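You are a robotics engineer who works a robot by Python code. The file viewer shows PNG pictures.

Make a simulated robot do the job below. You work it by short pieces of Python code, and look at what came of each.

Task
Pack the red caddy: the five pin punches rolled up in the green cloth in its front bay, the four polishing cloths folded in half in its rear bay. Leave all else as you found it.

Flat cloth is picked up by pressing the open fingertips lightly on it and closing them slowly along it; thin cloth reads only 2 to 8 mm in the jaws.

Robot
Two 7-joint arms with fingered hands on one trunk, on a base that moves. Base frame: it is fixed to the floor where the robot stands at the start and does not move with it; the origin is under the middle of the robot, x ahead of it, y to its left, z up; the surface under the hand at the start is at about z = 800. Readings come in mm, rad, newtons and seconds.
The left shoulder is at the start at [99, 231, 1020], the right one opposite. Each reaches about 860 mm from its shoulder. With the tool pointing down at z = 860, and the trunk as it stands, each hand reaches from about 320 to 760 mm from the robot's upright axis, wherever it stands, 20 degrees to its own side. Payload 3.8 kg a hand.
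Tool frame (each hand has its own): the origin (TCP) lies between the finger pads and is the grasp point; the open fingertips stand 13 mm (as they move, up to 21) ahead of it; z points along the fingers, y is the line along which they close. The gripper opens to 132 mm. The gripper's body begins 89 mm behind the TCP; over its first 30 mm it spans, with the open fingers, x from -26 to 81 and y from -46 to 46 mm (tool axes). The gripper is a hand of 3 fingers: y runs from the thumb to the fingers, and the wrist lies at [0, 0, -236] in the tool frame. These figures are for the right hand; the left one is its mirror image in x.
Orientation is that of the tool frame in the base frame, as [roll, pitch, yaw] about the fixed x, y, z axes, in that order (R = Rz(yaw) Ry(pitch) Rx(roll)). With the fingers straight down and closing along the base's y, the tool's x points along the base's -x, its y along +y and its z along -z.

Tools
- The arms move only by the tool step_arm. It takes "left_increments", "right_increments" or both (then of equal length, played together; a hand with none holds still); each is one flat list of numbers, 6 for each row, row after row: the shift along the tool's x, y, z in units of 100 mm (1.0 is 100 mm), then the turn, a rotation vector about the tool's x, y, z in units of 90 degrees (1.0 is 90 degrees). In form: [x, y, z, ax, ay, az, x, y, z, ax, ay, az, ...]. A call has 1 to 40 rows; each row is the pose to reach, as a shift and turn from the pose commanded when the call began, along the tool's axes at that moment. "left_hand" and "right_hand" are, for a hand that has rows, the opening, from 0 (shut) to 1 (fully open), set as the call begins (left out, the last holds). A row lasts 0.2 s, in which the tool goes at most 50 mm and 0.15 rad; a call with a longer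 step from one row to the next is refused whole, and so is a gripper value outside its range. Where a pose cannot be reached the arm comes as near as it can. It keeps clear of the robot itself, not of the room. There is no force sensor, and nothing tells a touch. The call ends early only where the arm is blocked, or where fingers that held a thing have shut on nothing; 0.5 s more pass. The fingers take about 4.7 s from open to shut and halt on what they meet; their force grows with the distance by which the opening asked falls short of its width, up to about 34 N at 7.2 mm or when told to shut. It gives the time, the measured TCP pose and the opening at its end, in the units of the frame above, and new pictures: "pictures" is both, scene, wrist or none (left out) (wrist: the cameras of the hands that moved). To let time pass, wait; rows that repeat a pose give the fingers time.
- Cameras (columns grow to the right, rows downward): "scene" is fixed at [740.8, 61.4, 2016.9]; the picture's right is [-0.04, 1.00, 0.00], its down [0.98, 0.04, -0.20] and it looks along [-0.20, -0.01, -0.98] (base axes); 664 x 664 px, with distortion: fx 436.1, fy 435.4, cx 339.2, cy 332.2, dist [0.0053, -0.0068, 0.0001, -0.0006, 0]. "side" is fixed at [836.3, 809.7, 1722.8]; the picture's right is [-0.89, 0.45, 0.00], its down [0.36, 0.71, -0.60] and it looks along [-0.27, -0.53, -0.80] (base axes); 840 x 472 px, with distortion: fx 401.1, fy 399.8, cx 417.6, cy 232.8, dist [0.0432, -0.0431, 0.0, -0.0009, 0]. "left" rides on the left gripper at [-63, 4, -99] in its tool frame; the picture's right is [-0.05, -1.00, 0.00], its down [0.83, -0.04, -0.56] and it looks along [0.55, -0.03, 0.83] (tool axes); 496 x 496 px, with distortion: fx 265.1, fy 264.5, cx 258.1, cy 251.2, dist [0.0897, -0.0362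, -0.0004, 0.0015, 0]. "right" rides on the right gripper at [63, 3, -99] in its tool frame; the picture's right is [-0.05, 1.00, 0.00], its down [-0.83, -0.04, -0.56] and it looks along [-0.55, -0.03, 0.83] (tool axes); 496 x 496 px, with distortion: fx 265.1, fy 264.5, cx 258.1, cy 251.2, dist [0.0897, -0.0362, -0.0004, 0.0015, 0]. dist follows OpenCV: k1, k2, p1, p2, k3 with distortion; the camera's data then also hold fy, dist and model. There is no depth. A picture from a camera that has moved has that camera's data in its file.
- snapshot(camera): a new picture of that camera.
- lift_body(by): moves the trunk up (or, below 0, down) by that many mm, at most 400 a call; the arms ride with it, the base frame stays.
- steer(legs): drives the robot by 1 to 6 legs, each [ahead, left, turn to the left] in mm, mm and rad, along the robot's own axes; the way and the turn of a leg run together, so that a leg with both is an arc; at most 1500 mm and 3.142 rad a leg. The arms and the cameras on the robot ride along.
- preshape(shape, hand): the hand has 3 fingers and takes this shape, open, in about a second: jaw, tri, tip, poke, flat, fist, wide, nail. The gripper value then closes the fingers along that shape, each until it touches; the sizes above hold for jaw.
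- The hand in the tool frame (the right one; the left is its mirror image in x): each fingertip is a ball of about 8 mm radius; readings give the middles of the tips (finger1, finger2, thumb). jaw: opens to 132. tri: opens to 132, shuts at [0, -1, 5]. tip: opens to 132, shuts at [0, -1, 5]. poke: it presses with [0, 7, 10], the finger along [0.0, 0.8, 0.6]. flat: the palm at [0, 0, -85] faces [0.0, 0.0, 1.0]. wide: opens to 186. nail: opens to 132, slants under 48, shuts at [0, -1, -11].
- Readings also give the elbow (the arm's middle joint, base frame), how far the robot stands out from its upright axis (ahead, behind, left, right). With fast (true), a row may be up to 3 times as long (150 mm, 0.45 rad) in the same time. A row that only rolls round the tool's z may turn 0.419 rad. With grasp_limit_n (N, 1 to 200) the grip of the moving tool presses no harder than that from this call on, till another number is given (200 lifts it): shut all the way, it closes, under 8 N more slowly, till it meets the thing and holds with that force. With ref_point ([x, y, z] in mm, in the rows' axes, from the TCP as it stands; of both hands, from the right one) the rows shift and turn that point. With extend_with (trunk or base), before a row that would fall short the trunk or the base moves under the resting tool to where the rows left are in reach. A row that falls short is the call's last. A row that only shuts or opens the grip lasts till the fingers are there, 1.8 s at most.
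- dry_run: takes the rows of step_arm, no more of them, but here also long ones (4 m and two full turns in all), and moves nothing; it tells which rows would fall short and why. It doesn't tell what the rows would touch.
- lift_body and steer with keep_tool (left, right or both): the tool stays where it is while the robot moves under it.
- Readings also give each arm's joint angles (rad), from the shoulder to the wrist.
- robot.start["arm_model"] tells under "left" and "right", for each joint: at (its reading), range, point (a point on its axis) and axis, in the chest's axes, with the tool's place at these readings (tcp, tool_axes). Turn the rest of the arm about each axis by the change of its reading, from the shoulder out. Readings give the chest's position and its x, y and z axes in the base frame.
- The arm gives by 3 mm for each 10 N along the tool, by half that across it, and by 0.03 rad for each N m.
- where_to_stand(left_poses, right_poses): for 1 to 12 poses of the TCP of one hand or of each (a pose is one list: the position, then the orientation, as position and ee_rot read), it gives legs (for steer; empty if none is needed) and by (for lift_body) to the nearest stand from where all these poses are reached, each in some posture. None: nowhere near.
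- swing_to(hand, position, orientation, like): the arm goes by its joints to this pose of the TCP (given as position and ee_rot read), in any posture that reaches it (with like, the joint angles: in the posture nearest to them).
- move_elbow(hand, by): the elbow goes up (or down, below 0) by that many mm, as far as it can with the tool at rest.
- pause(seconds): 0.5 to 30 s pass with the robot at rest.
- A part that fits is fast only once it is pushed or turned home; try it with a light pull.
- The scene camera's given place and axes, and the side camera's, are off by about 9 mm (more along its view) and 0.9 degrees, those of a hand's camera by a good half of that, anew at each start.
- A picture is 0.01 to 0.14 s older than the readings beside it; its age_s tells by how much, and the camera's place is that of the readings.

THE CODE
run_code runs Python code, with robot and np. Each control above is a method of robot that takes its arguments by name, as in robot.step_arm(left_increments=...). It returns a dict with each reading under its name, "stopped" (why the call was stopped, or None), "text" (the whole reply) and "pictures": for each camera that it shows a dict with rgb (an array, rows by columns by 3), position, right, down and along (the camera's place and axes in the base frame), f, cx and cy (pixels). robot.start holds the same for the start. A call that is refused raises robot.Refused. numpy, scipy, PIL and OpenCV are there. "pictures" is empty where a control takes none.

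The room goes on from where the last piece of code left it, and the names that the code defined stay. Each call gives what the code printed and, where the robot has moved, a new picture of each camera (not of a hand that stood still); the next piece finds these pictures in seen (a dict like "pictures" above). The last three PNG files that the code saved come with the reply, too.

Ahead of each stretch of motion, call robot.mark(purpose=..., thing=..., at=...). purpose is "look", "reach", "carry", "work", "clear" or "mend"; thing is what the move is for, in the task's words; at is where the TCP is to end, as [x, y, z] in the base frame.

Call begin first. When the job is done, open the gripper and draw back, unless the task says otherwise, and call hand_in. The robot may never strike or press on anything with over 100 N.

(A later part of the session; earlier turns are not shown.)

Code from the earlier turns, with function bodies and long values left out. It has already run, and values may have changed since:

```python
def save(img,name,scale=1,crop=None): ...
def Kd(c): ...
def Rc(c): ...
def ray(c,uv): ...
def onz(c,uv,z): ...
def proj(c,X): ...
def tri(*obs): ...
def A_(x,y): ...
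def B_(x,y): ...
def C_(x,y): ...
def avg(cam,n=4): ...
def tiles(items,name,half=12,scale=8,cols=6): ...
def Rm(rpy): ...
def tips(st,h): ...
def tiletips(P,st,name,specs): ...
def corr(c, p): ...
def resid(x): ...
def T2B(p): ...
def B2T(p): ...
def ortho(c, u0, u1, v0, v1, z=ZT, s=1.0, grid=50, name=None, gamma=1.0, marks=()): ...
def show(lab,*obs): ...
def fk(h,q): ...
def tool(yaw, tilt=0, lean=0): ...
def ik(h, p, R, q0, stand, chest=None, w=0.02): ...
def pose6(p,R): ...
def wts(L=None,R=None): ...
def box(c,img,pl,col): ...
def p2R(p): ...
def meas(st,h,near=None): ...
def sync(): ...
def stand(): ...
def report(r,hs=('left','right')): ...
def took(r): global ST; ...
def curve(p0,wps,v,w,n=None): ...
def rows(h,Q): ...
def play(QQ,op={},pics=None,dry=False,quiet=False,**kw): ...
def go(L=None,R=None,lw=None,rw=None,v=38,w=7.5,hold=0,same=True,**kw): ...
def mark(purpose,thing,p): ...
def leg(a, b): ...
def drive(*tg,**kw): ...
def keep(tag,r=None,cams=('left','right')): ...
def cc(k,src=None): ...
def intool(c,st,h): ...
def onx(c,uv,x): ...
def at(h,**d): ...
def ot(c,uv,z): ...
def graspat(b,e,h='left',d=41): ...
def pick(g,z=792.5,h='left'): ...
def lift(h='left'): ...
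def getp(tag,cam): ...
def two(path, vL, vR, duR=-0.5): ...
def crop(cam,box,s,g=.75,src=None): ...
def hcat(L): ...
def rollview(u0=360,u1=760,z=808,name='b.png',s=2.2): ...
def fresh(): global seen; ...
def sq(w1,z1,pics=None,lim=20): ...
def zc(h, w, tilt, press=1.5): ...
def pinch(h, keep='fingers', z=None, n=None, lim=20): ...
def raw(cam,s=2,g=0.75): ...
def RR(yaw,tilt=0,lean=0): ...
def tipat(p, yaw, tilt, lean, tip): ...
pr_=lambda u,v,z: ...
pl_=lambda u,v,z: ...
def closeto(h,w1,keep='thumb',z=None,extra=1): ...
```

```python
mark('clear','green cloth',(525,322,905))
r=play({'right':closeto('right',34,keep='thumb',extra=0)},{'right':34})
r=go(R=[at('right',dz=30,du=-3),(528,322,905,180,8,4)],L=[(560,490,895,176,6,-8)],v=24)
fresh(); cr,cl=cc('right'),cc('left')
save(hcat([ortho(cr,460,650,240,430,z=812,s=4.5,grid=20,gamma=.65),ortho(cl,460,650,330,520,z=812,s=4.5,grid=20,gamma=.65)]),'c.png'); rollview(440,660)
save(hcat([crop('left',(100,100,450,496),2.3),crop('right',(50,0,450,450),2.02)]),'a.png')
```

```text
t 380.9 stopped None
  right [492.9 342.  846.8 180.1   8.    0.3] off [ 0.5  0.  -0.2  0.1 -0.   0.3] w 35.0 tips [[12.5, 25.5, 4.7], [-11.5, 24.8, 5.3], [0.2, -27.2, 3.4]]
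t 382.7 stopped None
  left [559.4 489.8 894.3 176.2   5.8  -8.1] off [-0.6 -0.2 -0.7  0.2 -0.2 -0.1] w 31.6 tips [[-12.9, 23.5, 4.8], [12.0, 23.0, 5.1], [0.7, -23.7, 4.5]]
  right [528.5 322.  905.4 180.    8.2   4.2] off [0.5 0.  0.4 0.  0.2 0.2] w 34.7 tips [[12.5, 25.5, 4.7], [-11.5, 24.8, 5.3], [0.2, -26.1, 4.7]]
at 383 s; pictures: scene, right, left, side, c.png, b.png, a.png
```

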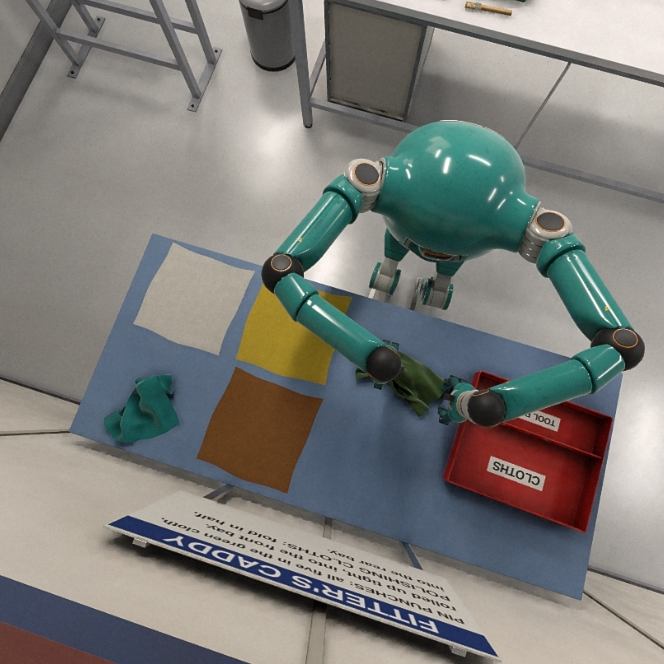

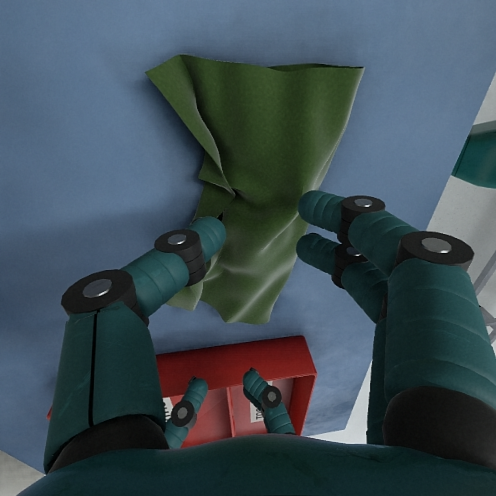

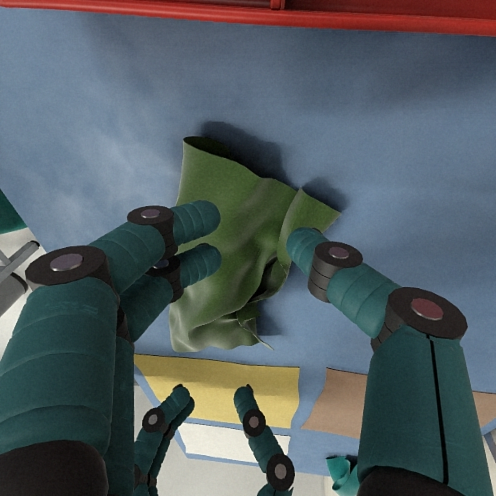

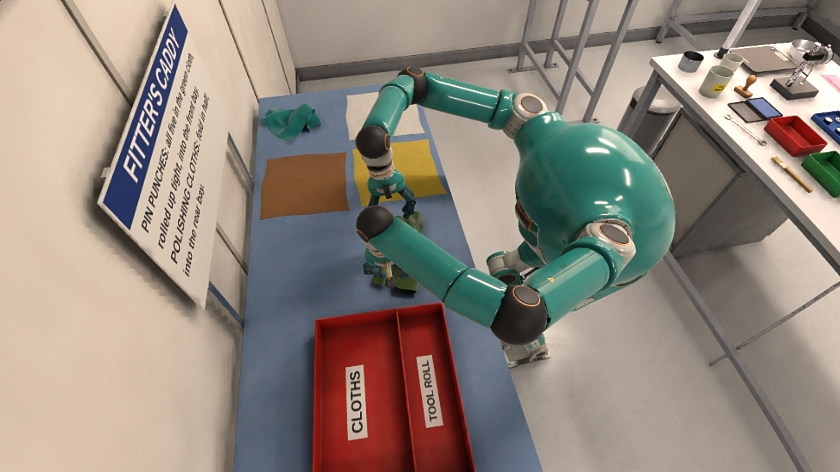

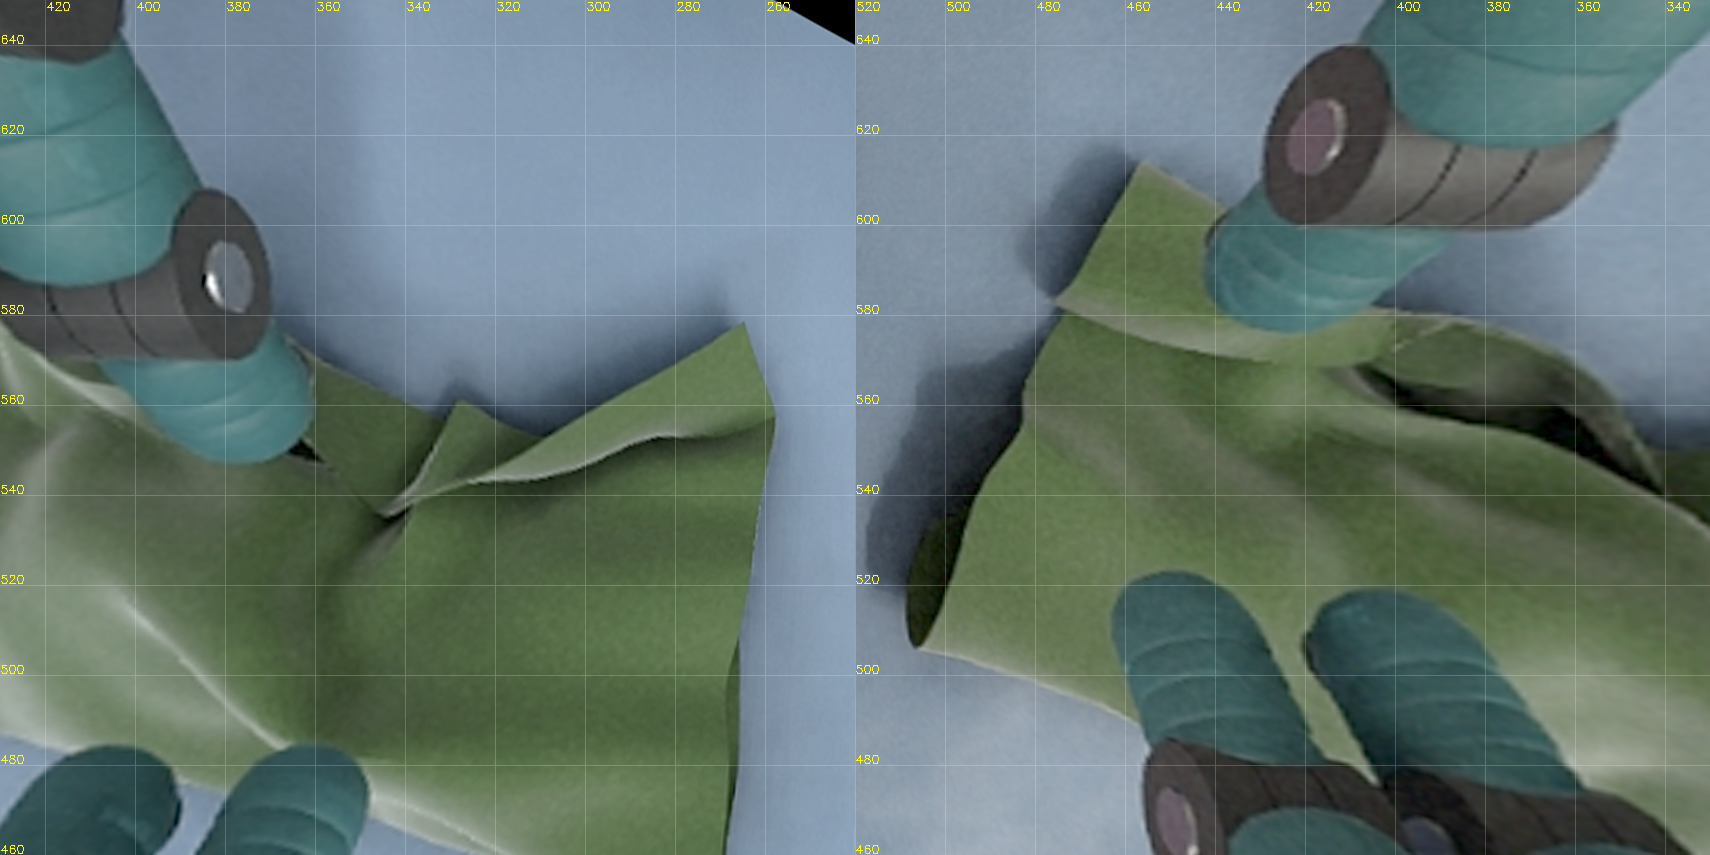

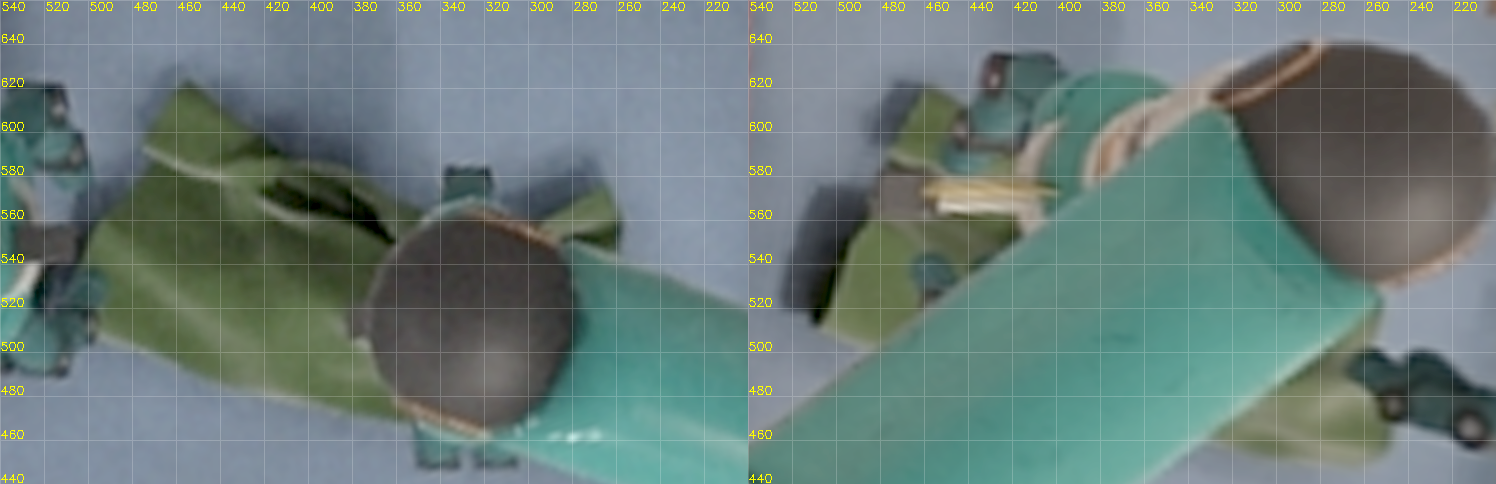

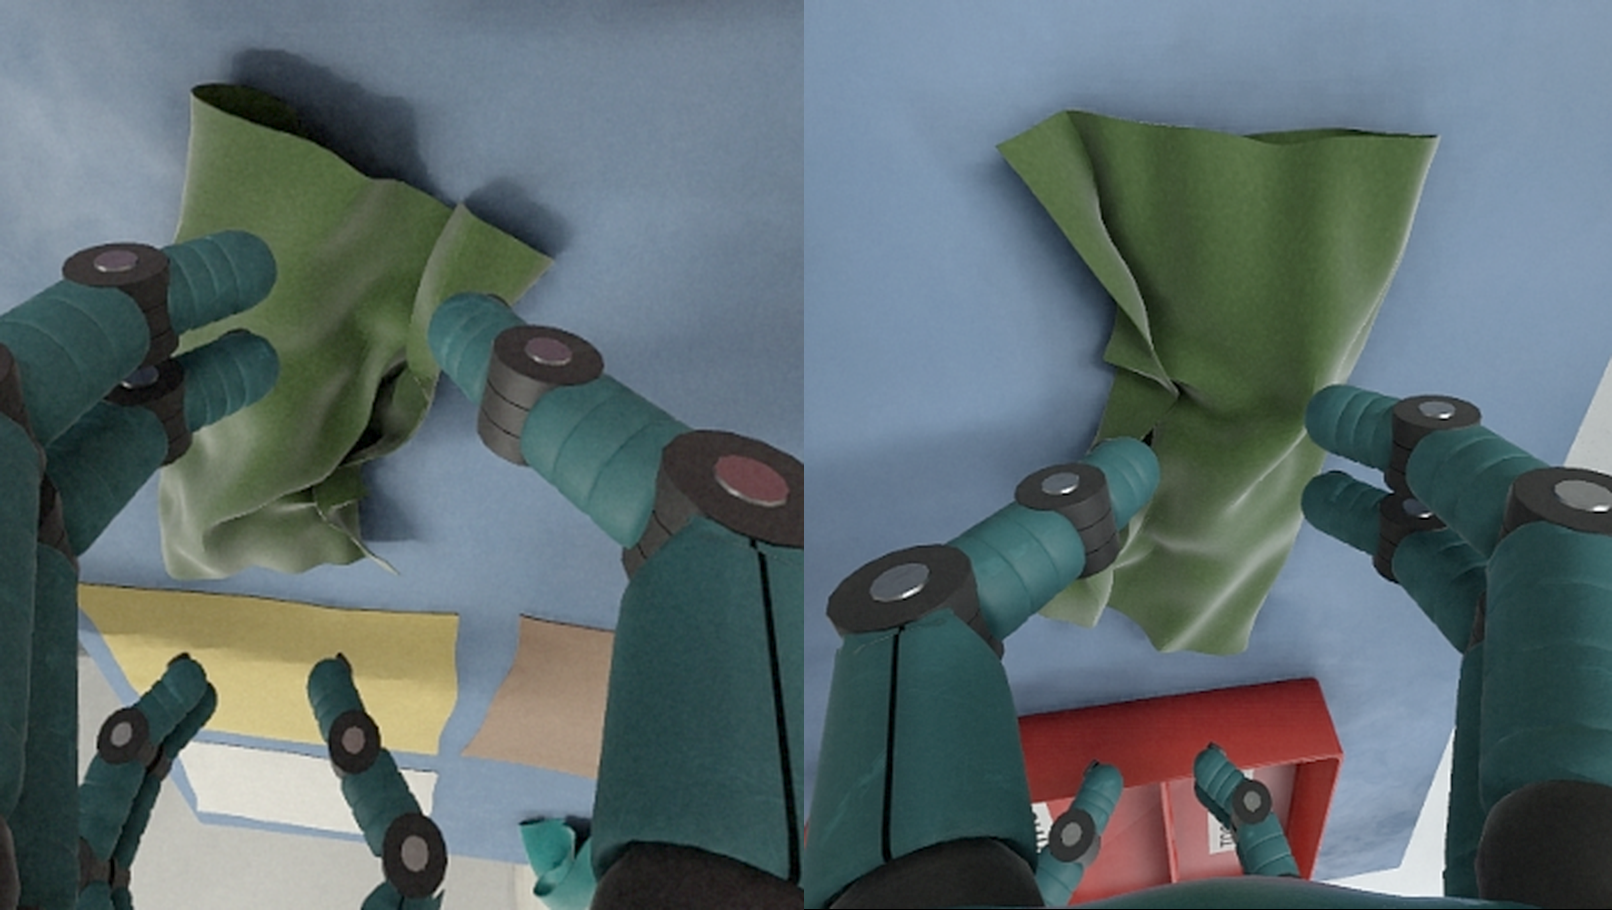

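```python
TR=[0.1,-16.5,4.0]; TL=[0.4,-23.7,4.5]
pr_=lambda u,v,z: tipat((u,v,z),180,24,3,TR)
pl_=lambda u,v,z: tipat((u,v,z),172,24,-3,TL)
R=[pr_(574,272,835),pr_(568,271,815),pr_(567,271,802.0)]
L=[pl_(606,451,832),pl_(602,450,815),pl_(601,450,800.0)]
go(L=L+[pl_(625,490,800)],R=R+[pr_(630,264,802)],dry=True)
mark('mend','green cloth',R[-1][:3])
r=go(L=L,R=R,rw=16,v=20)
fresh(); save(hcat([crop('left',(50,50,450,450),2.2),crop('right',(50,50,450,450),2.2)]),'a.png')
```

```text
7 rows: every row is in reach
left fingertips at the last pose, as now bent (base frame): [[699.0, 333.0, 824.0], [690.0, 311.0, 827.0], [734.0, 304.0, 808.0]]
right fingertips at the last pose, as now bent (base frame): [[638.0, 83.0, 825.0], [645.0, 106.0, 827.0], [686.0, 82.0, 806.0]]
t 384.7 stopped None
  left [580.3 454.  821.9 171.9  23.9  -2.9] off [-1.1  0.   0.4 -0.1 -0.1  0.1] w 31.6 tips [[-12.9, 23.5, 4.8], [12.0, 23.0, 5.1], [0.7, -23.7, 4.5]]
  right [553.8 270.9 820.5 180.   24.    3.2] off [ 0.3  0.1  0.1  0.  -0.   0.2] w 15.5 tips [[12.3, 15.7, 5.1], [-12.1, 16.1, 5.3], [0.6, -17.4, 4.1]]
at 385 s; pictures: scene, right, left, side, a.png
```

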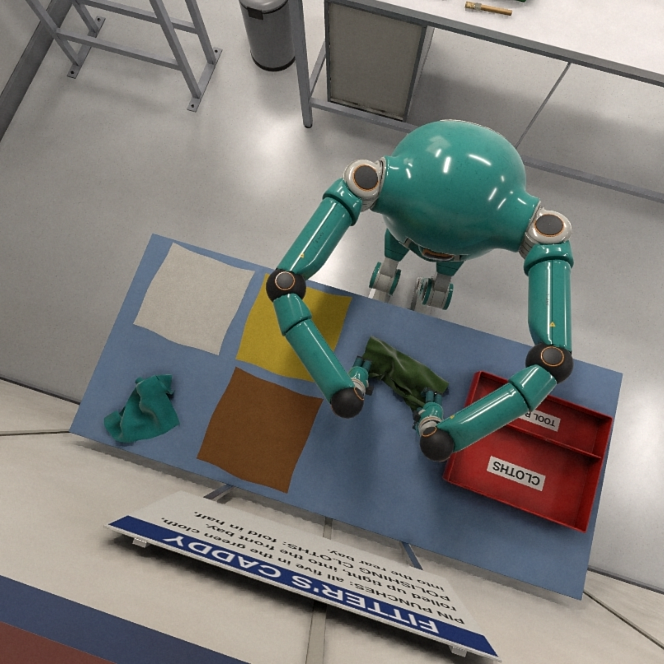

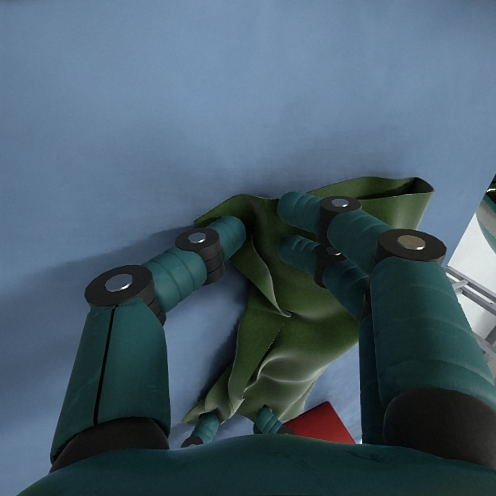

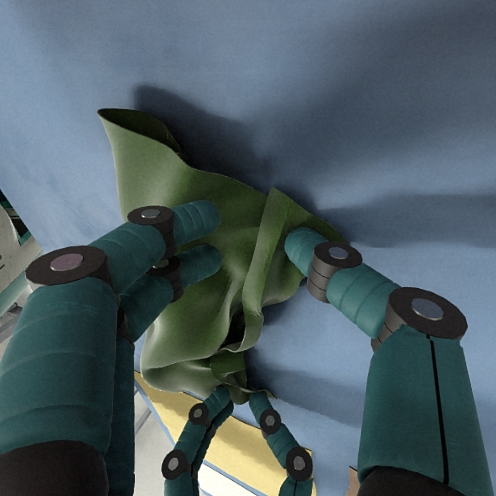

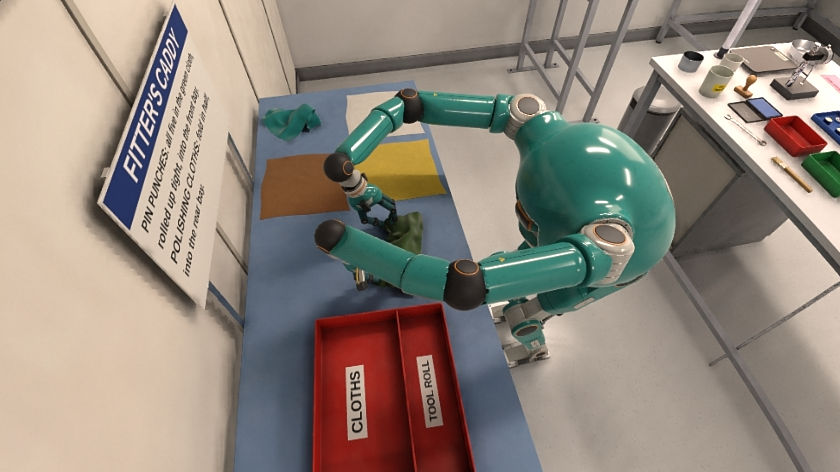

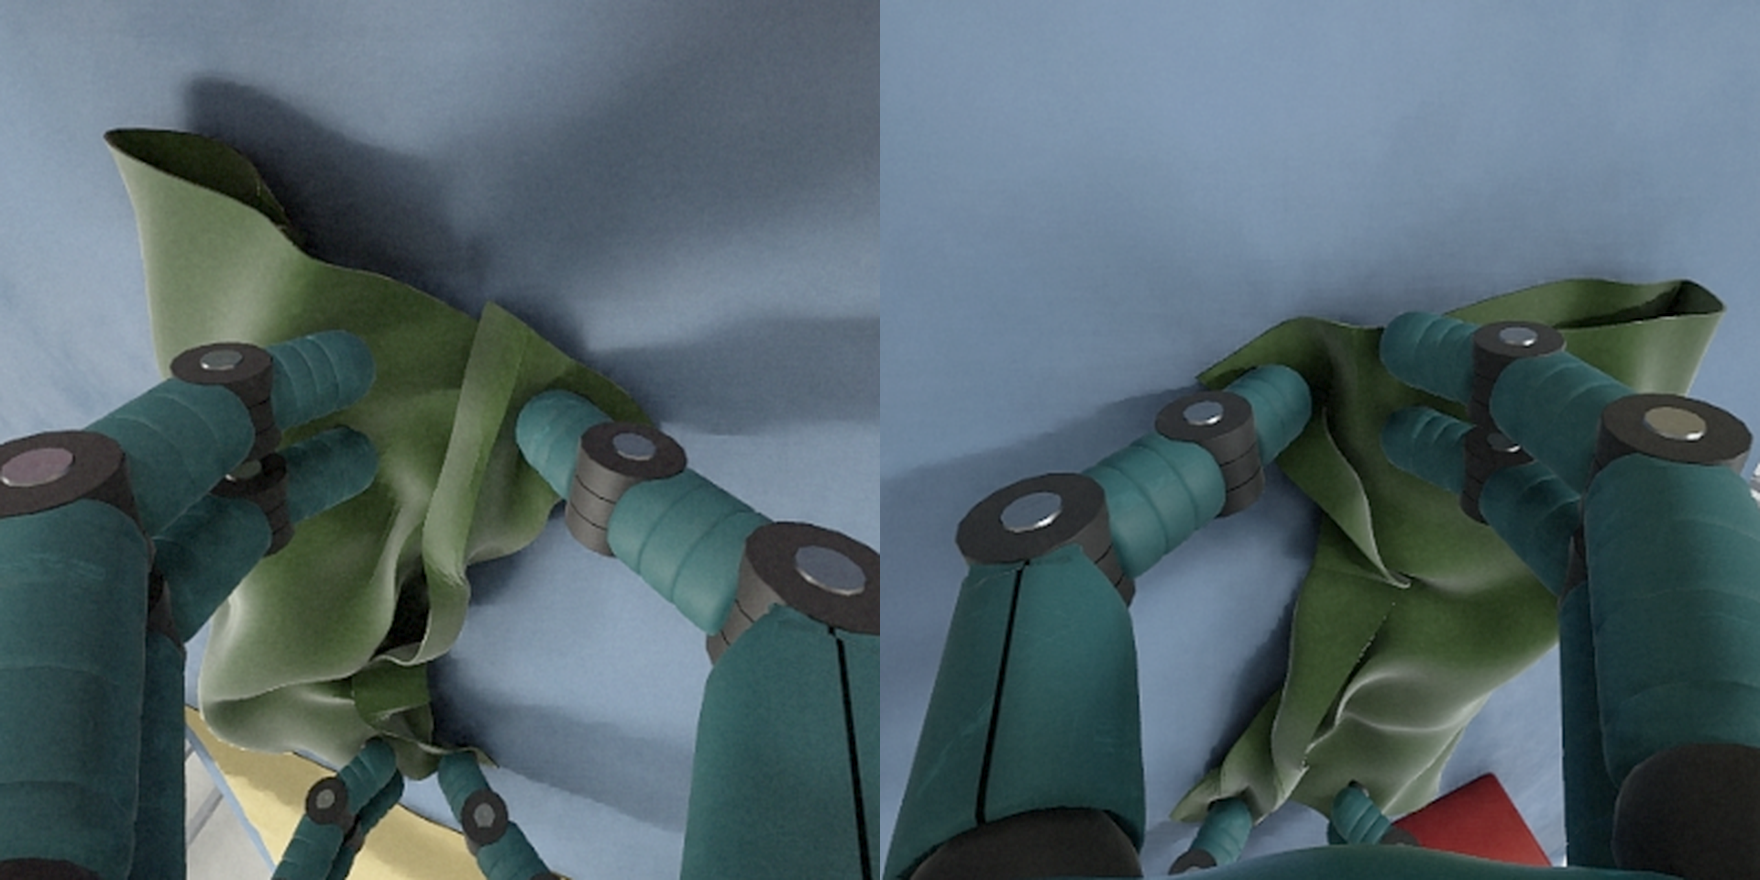

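```python
mark('mend','green cloth',at('right',du=42,dv=-7)[:3])
r=go(L=[at('left',du=16,dv=30,dz=-0.2)],R=[at('right',du=3,dz=-1.0),at('right',du=42,dv=-7,dz=-1.0)],v=12)
fresh(); save(hcat([crop('left',(0,30,400,430),2.2),crop('right',(96,80,496,480),2.2)]),'a.png'); rollview(420,660)
```

```text
t 386.5 stopped None
  left [596.  484.  822.1 171.9  24.   -3. ] off [-1.3  0.1  0.8 -0.1 -0.  -0. ] w 32.2 tips [[-12.9, 23.5, 4.8], [12.0, 23.0, 5.1], [0.7, -23.7, 4.5]]
  right [595.3 264.  819.9 179.9  24.1   3.2] off [-0.3  0.1  0.5 -0.1  0.1  0.2] w 15.5 tips [[12.3, 15.7, 5.1], [-12.1, 16.1, 5.3], [-0.1, -16.3, 3.7]]
at 387 s; pictures: scene, right, left, side, a.png, b.png
```

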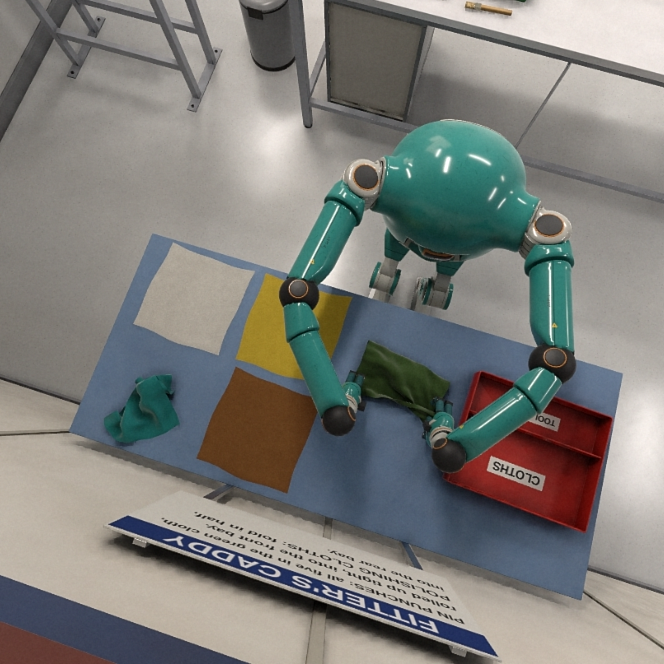

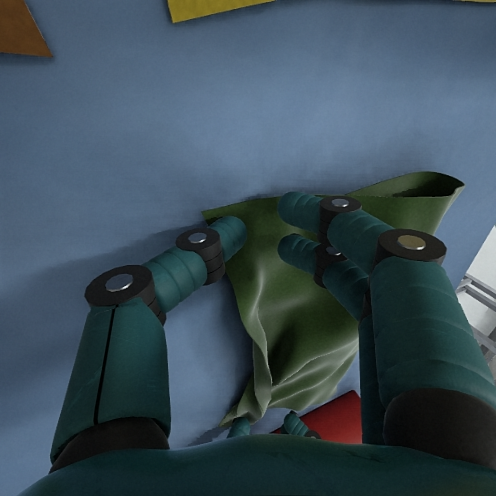

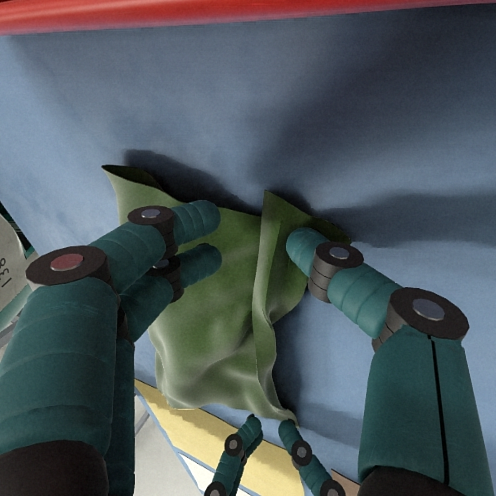

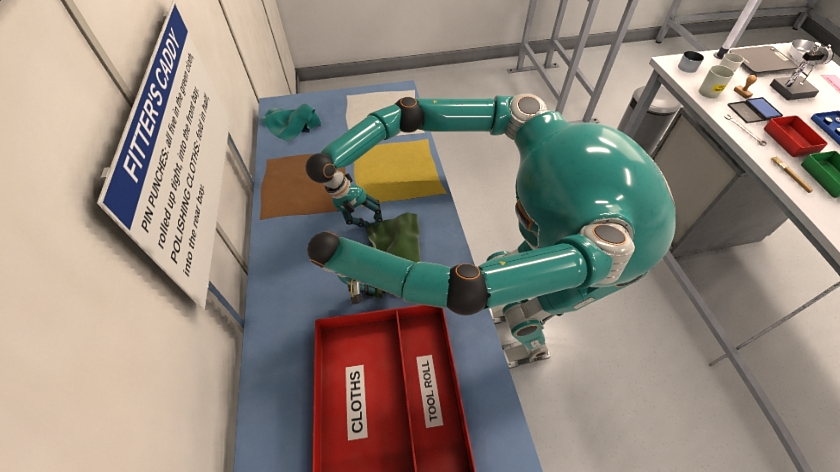

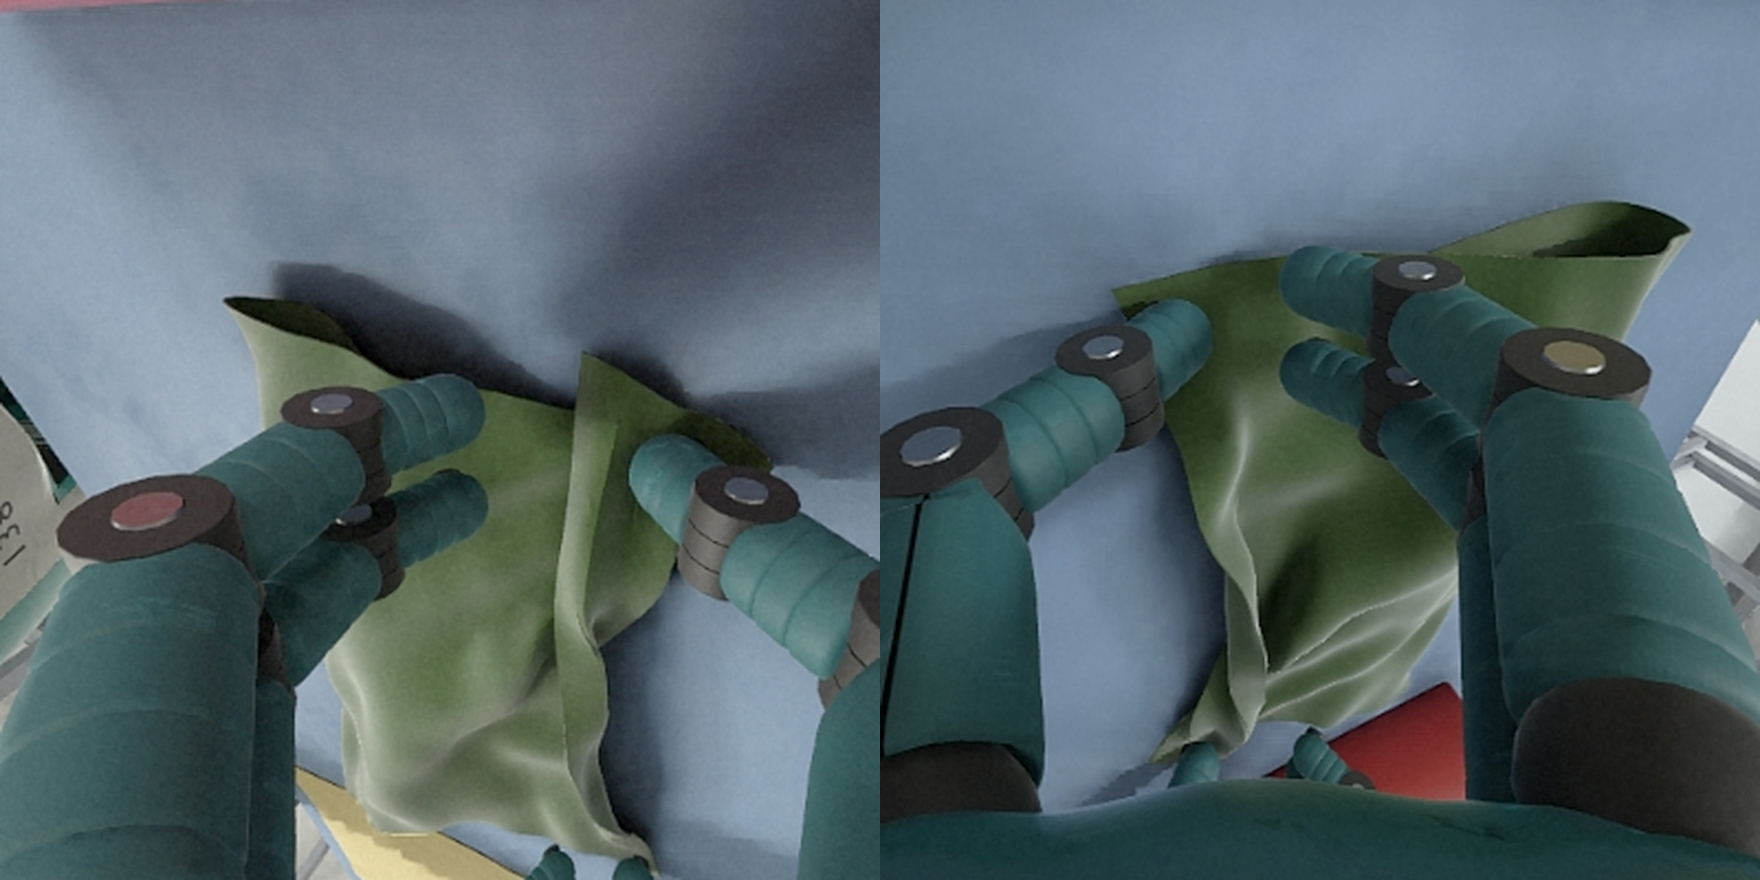

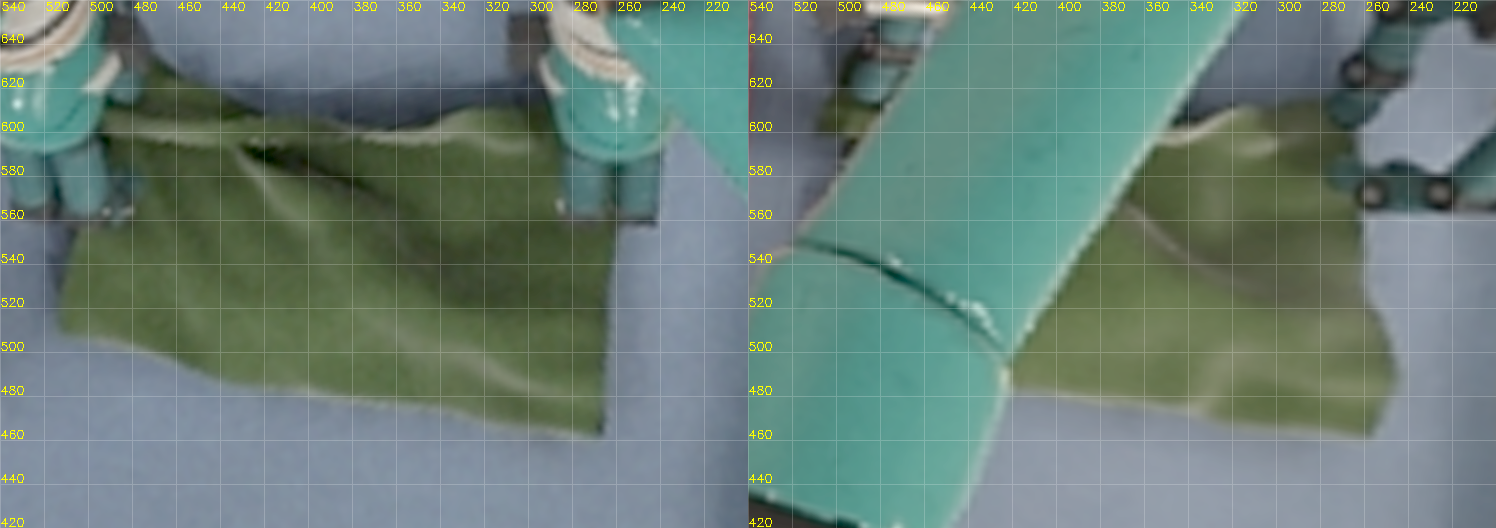

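```python
mark('mend','green cloth',at('right',du=34,dv=-6)[:3])
r=go(L=[at('left',du=8,dv=9)],R=[at('right',du=34,dv=-6)],v=12)
fresh(); save(hcat([crop('left',(0,30,400,430),2.2),crop('right',(96,80,496,480),2.2)]),'a.png'); rollview(420,680)
```

```text
t 388.1 stopped None
  left [603.9 493.3 822.  171.9  23.8  -3. ] off [-1.4  0.4  0.7 -0.1 -0.2 -0. ] w 29.4 tips [[-12.9, 23.5, 4.8], [12.0, 23.0, 5.1], [0.1, -23.8, 3.9]]
  right [629.3 258.6 820.6 180.   24.1   3.2] off [-0.3  0.7  1.2  0.   0.1  0.2] w 15.2 tips [[12.3, 15.7, 5.1], [-12.1, 16.1, 5.3], [-0.1, -16.3, 3.7]]
at 388 s; pictures: scene, right, left, side, a.png, b.png
```

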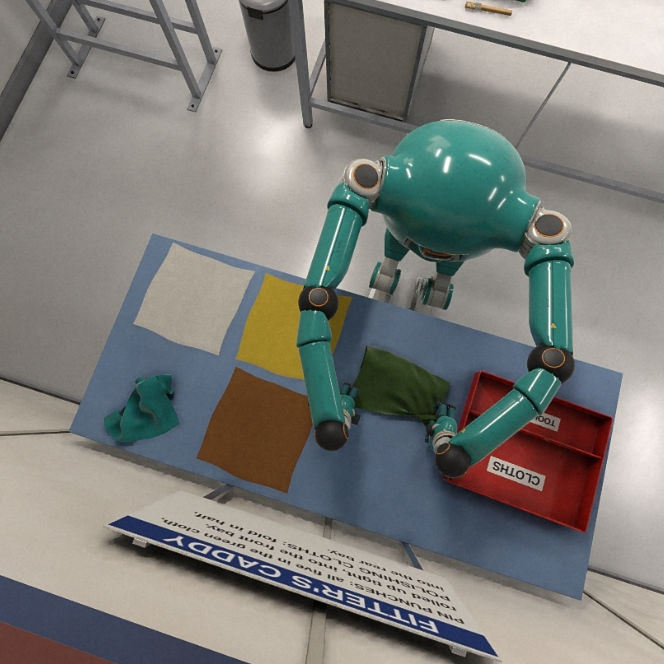

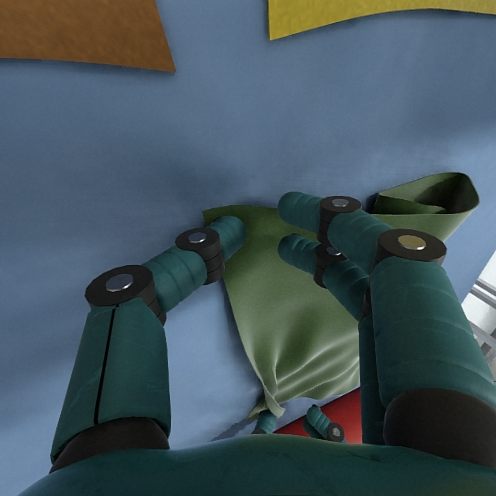

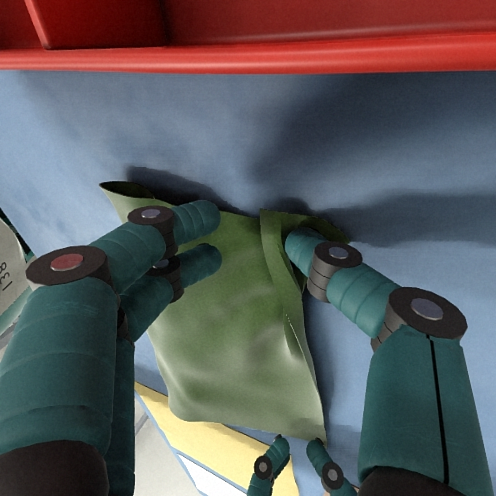

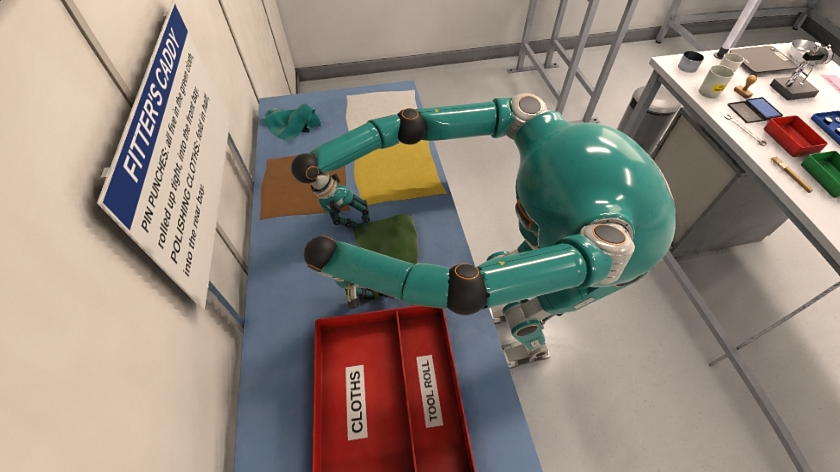

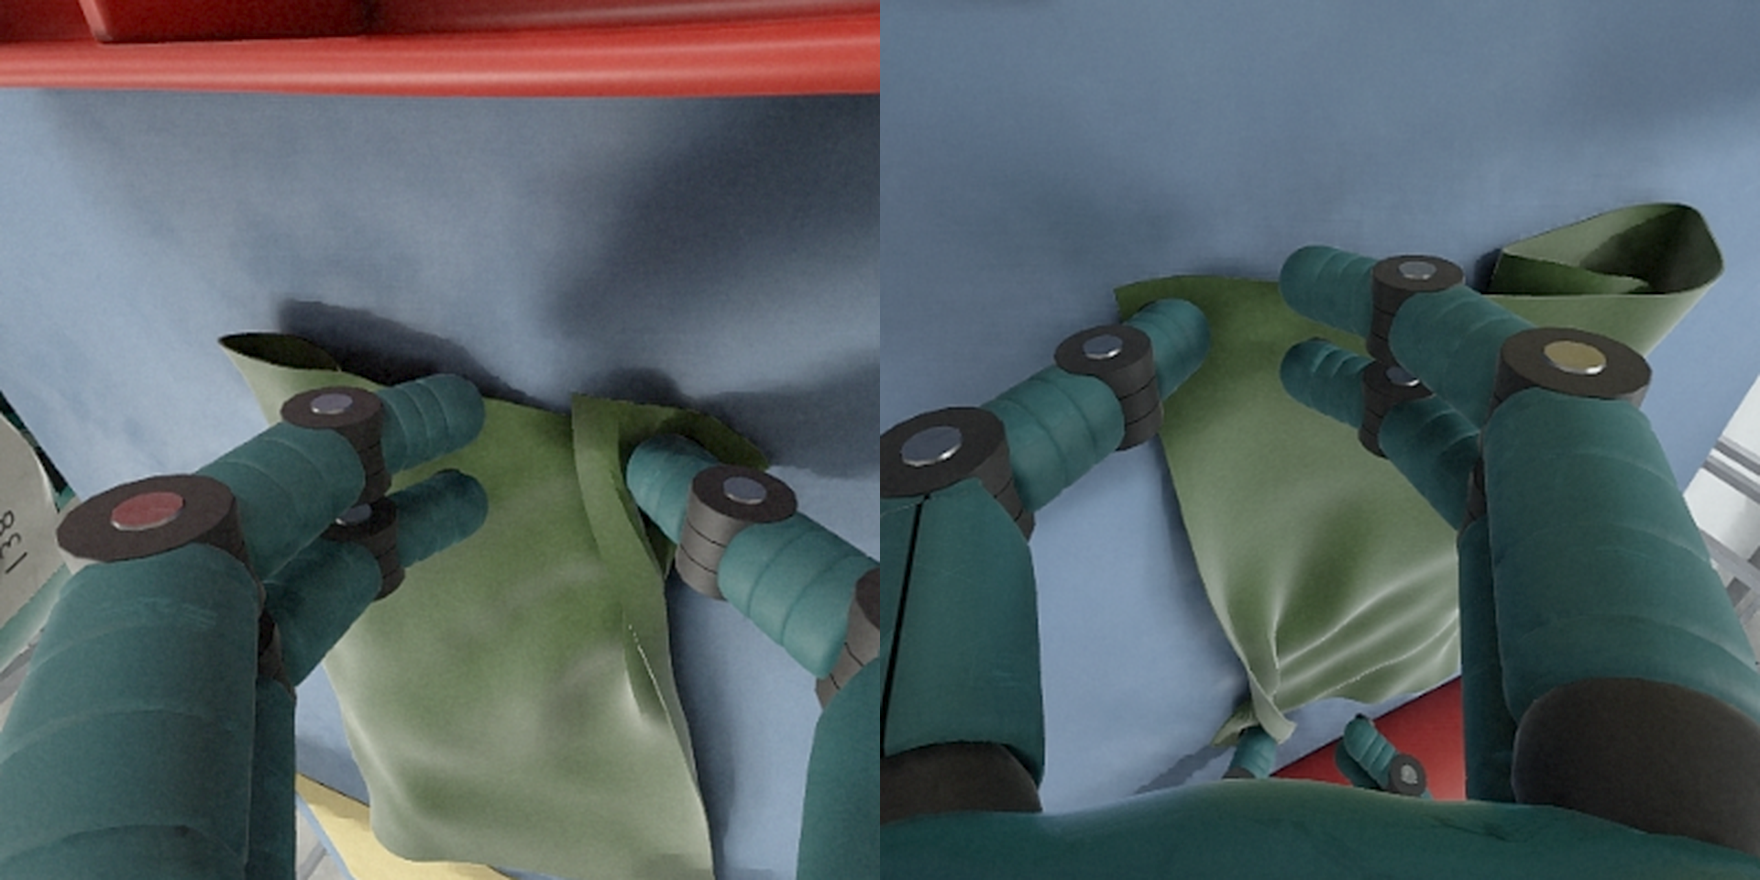

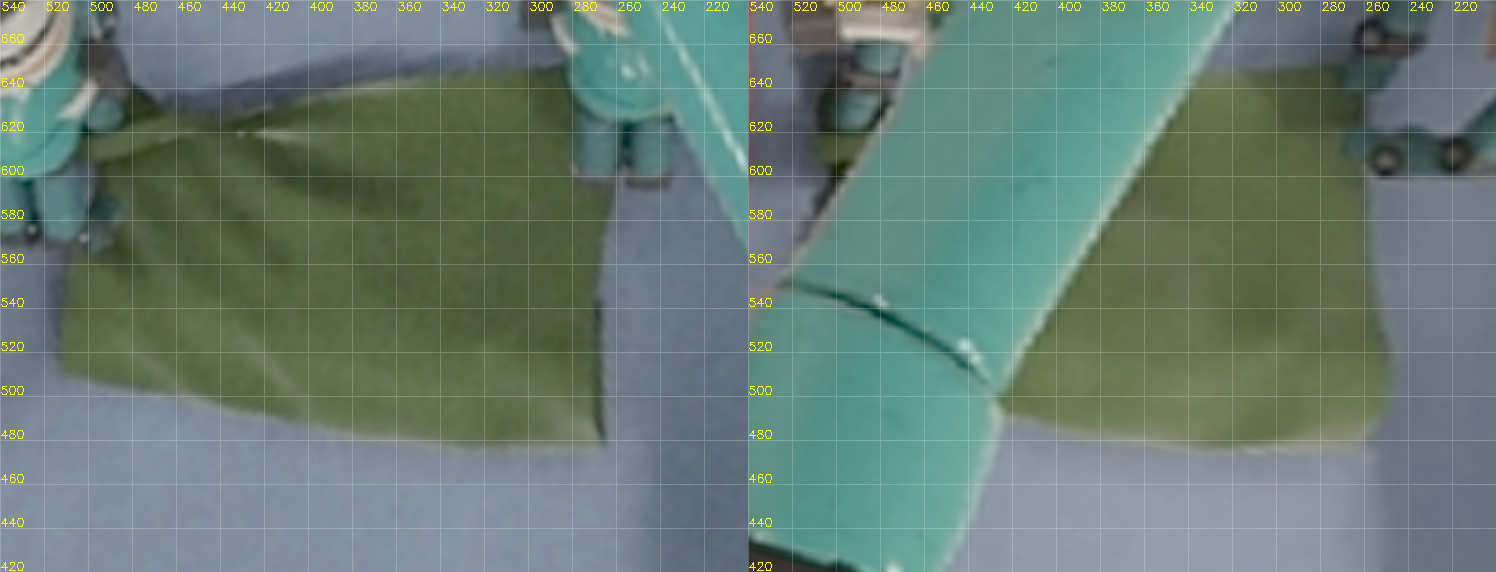

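```python
cr,cl=cc('right'),cc('left')
save(hcat([crop('right',(330,140,496,280),6),crop('left',(80,150,220,290),6)]),'a.png')
save(hcat([ortho(cr,450,670,230,400,z=802,s=4,grid=20,gamma=.65),ortho(cl,450,670,330,540,z=802,s=4,grid=20,gamma=.65)]),'c.png')
```

```text
at 388 s; pictures: a.png, c.png
```

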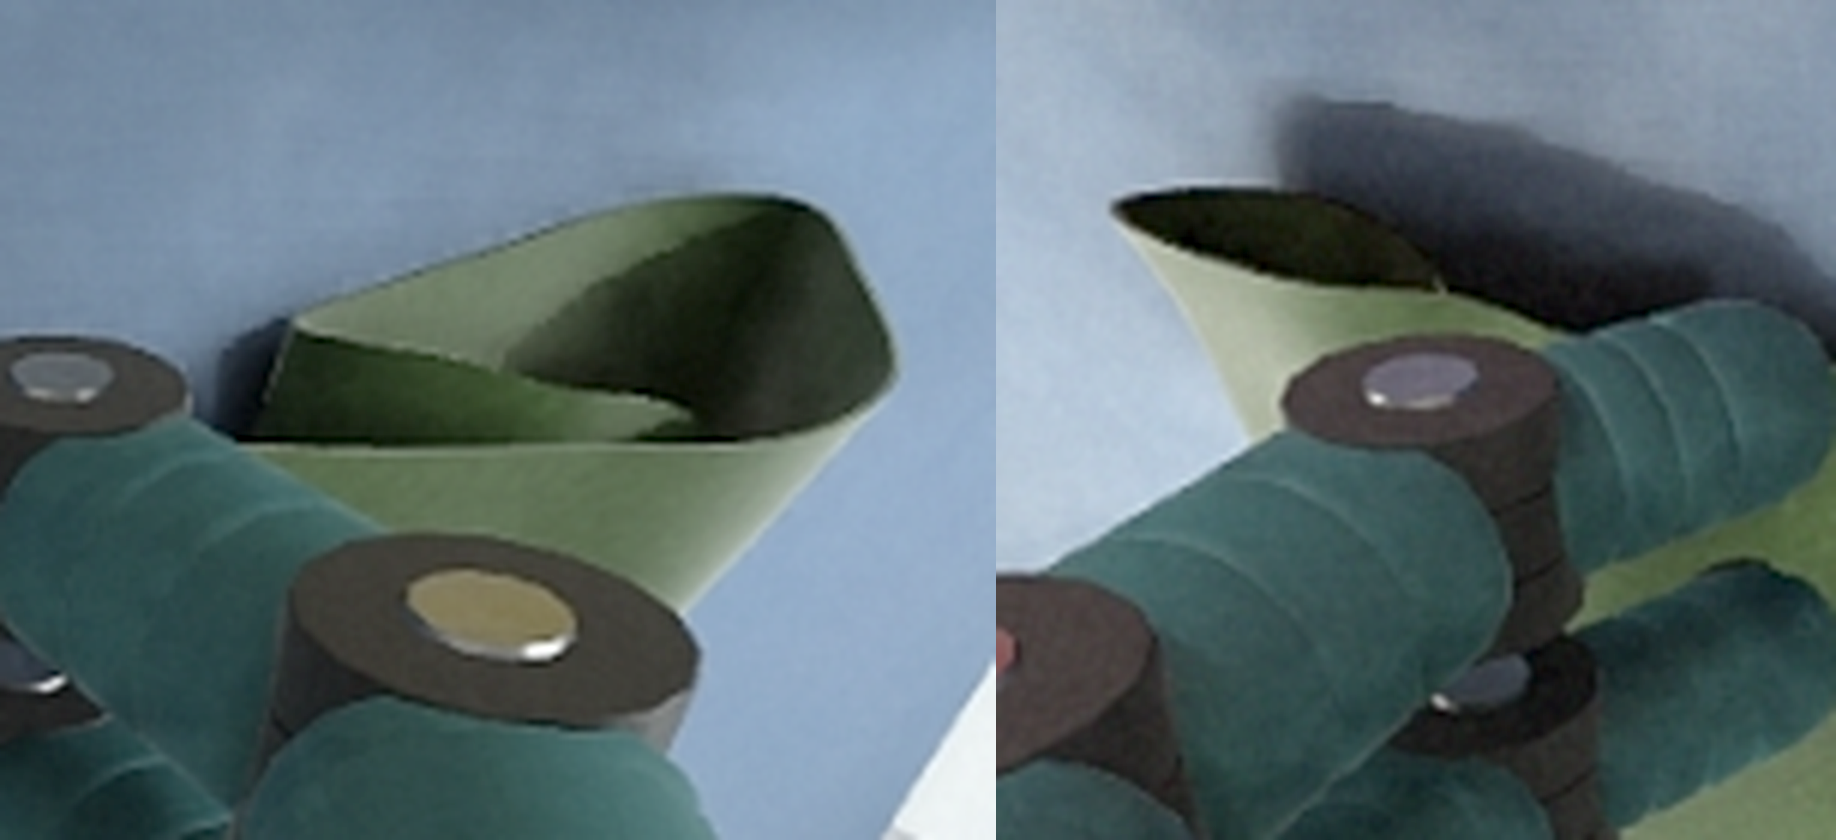

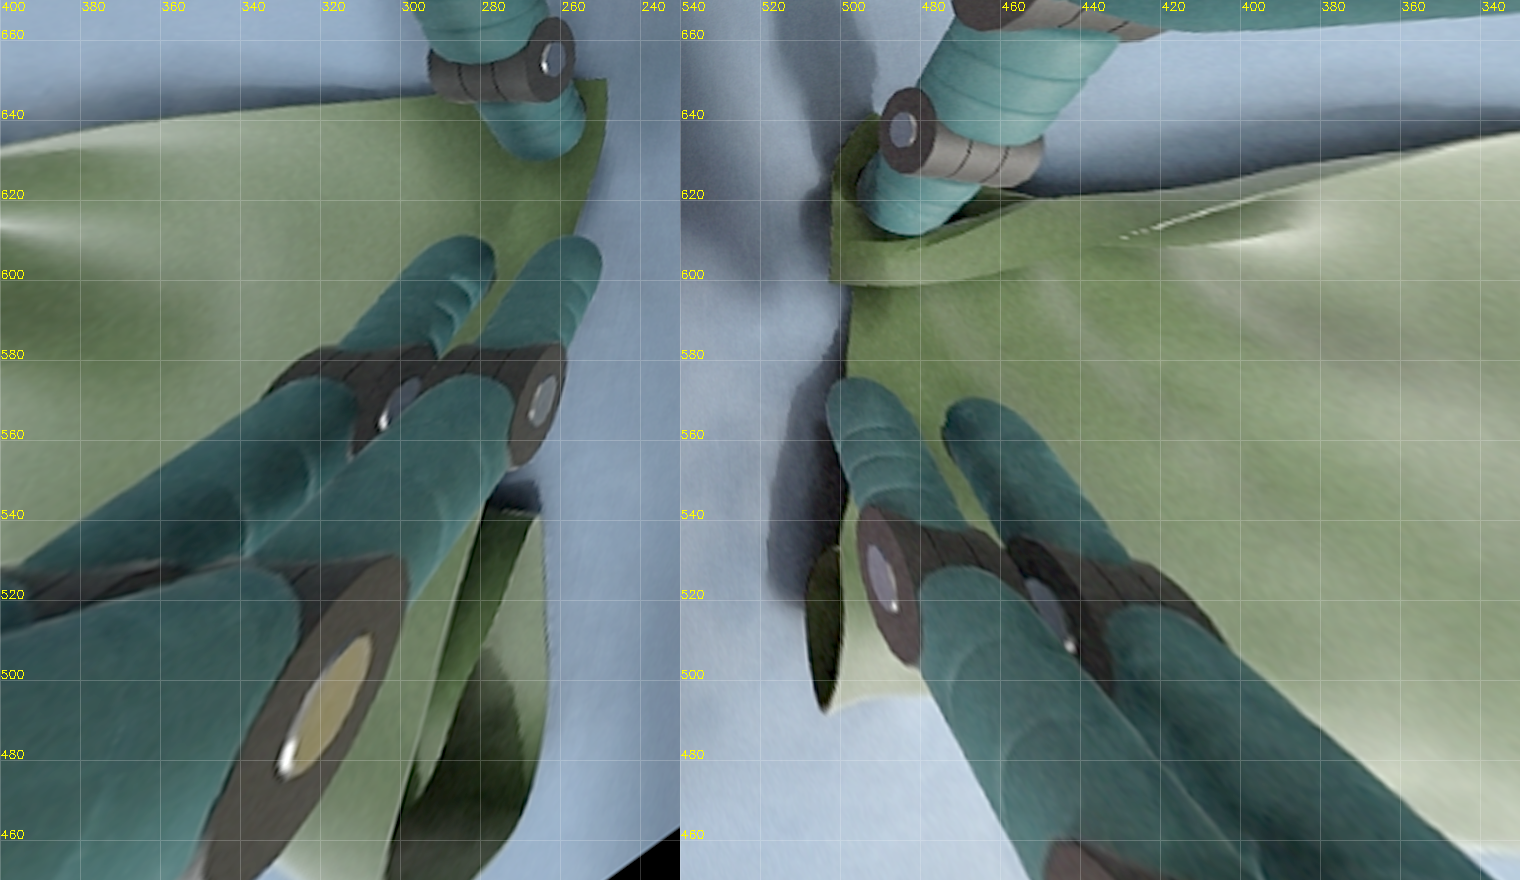

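```python
R=[at('right',dz=25),(570,228,858,180,10,16),(508,205,836,180,0,32)]
L=[at('left',dz=28),(560,500,890,178,8,-8)]
go(L=L,R=R,dry=True)
mark('look','pin punches rolled in the green cloth',R[-1][:3])
r=go(L=L,R=R,rw=62,v=32)
fresh(); save(hcat([crop('right',(130,130,380,330),4.5,g=.5),crop('left',(130,100,380,400),3,g=.7)]),'a.png'); rollview(440,680)
```

```text
10 rows: every row is in reach
left fingertips at the last pose, as now bent (base frame): [[654.0, 349.0, 886.0], [647.0, 326.0, 890.0], [695.0, 323.0, 883.0]]
right fingertips at the last pose, as now bent (base frame): [[527.0, 58.0, 825.0], [533.0, 77.0, 838.0], [561.0, 58.0, 833.0]]
t 391.0 stopped None
  left [558.6 500.3 889.9 177.9   8.2  -7.9] off [-1.4  0.3 -0.1 -0.1  0.2  0.1] w 31.0 tips [[-12.9, 23.5, 4.8], [12.0, 23.0, 5.1], [0.2, -24.3, 4.5]]
  right [508.4 205.2 836.5 179.9   0.   32. ] off [ 0.4  0.2  0.5 -0.1  0.  -0. ] w 61.7 tips [[11.6, 39.8, 5.0], [-11.8, 38.6, 4.6], [0.0, -40.6, 3.7]]
at 391 s; pictures: scene, right, left, side, a.png, b.png
```

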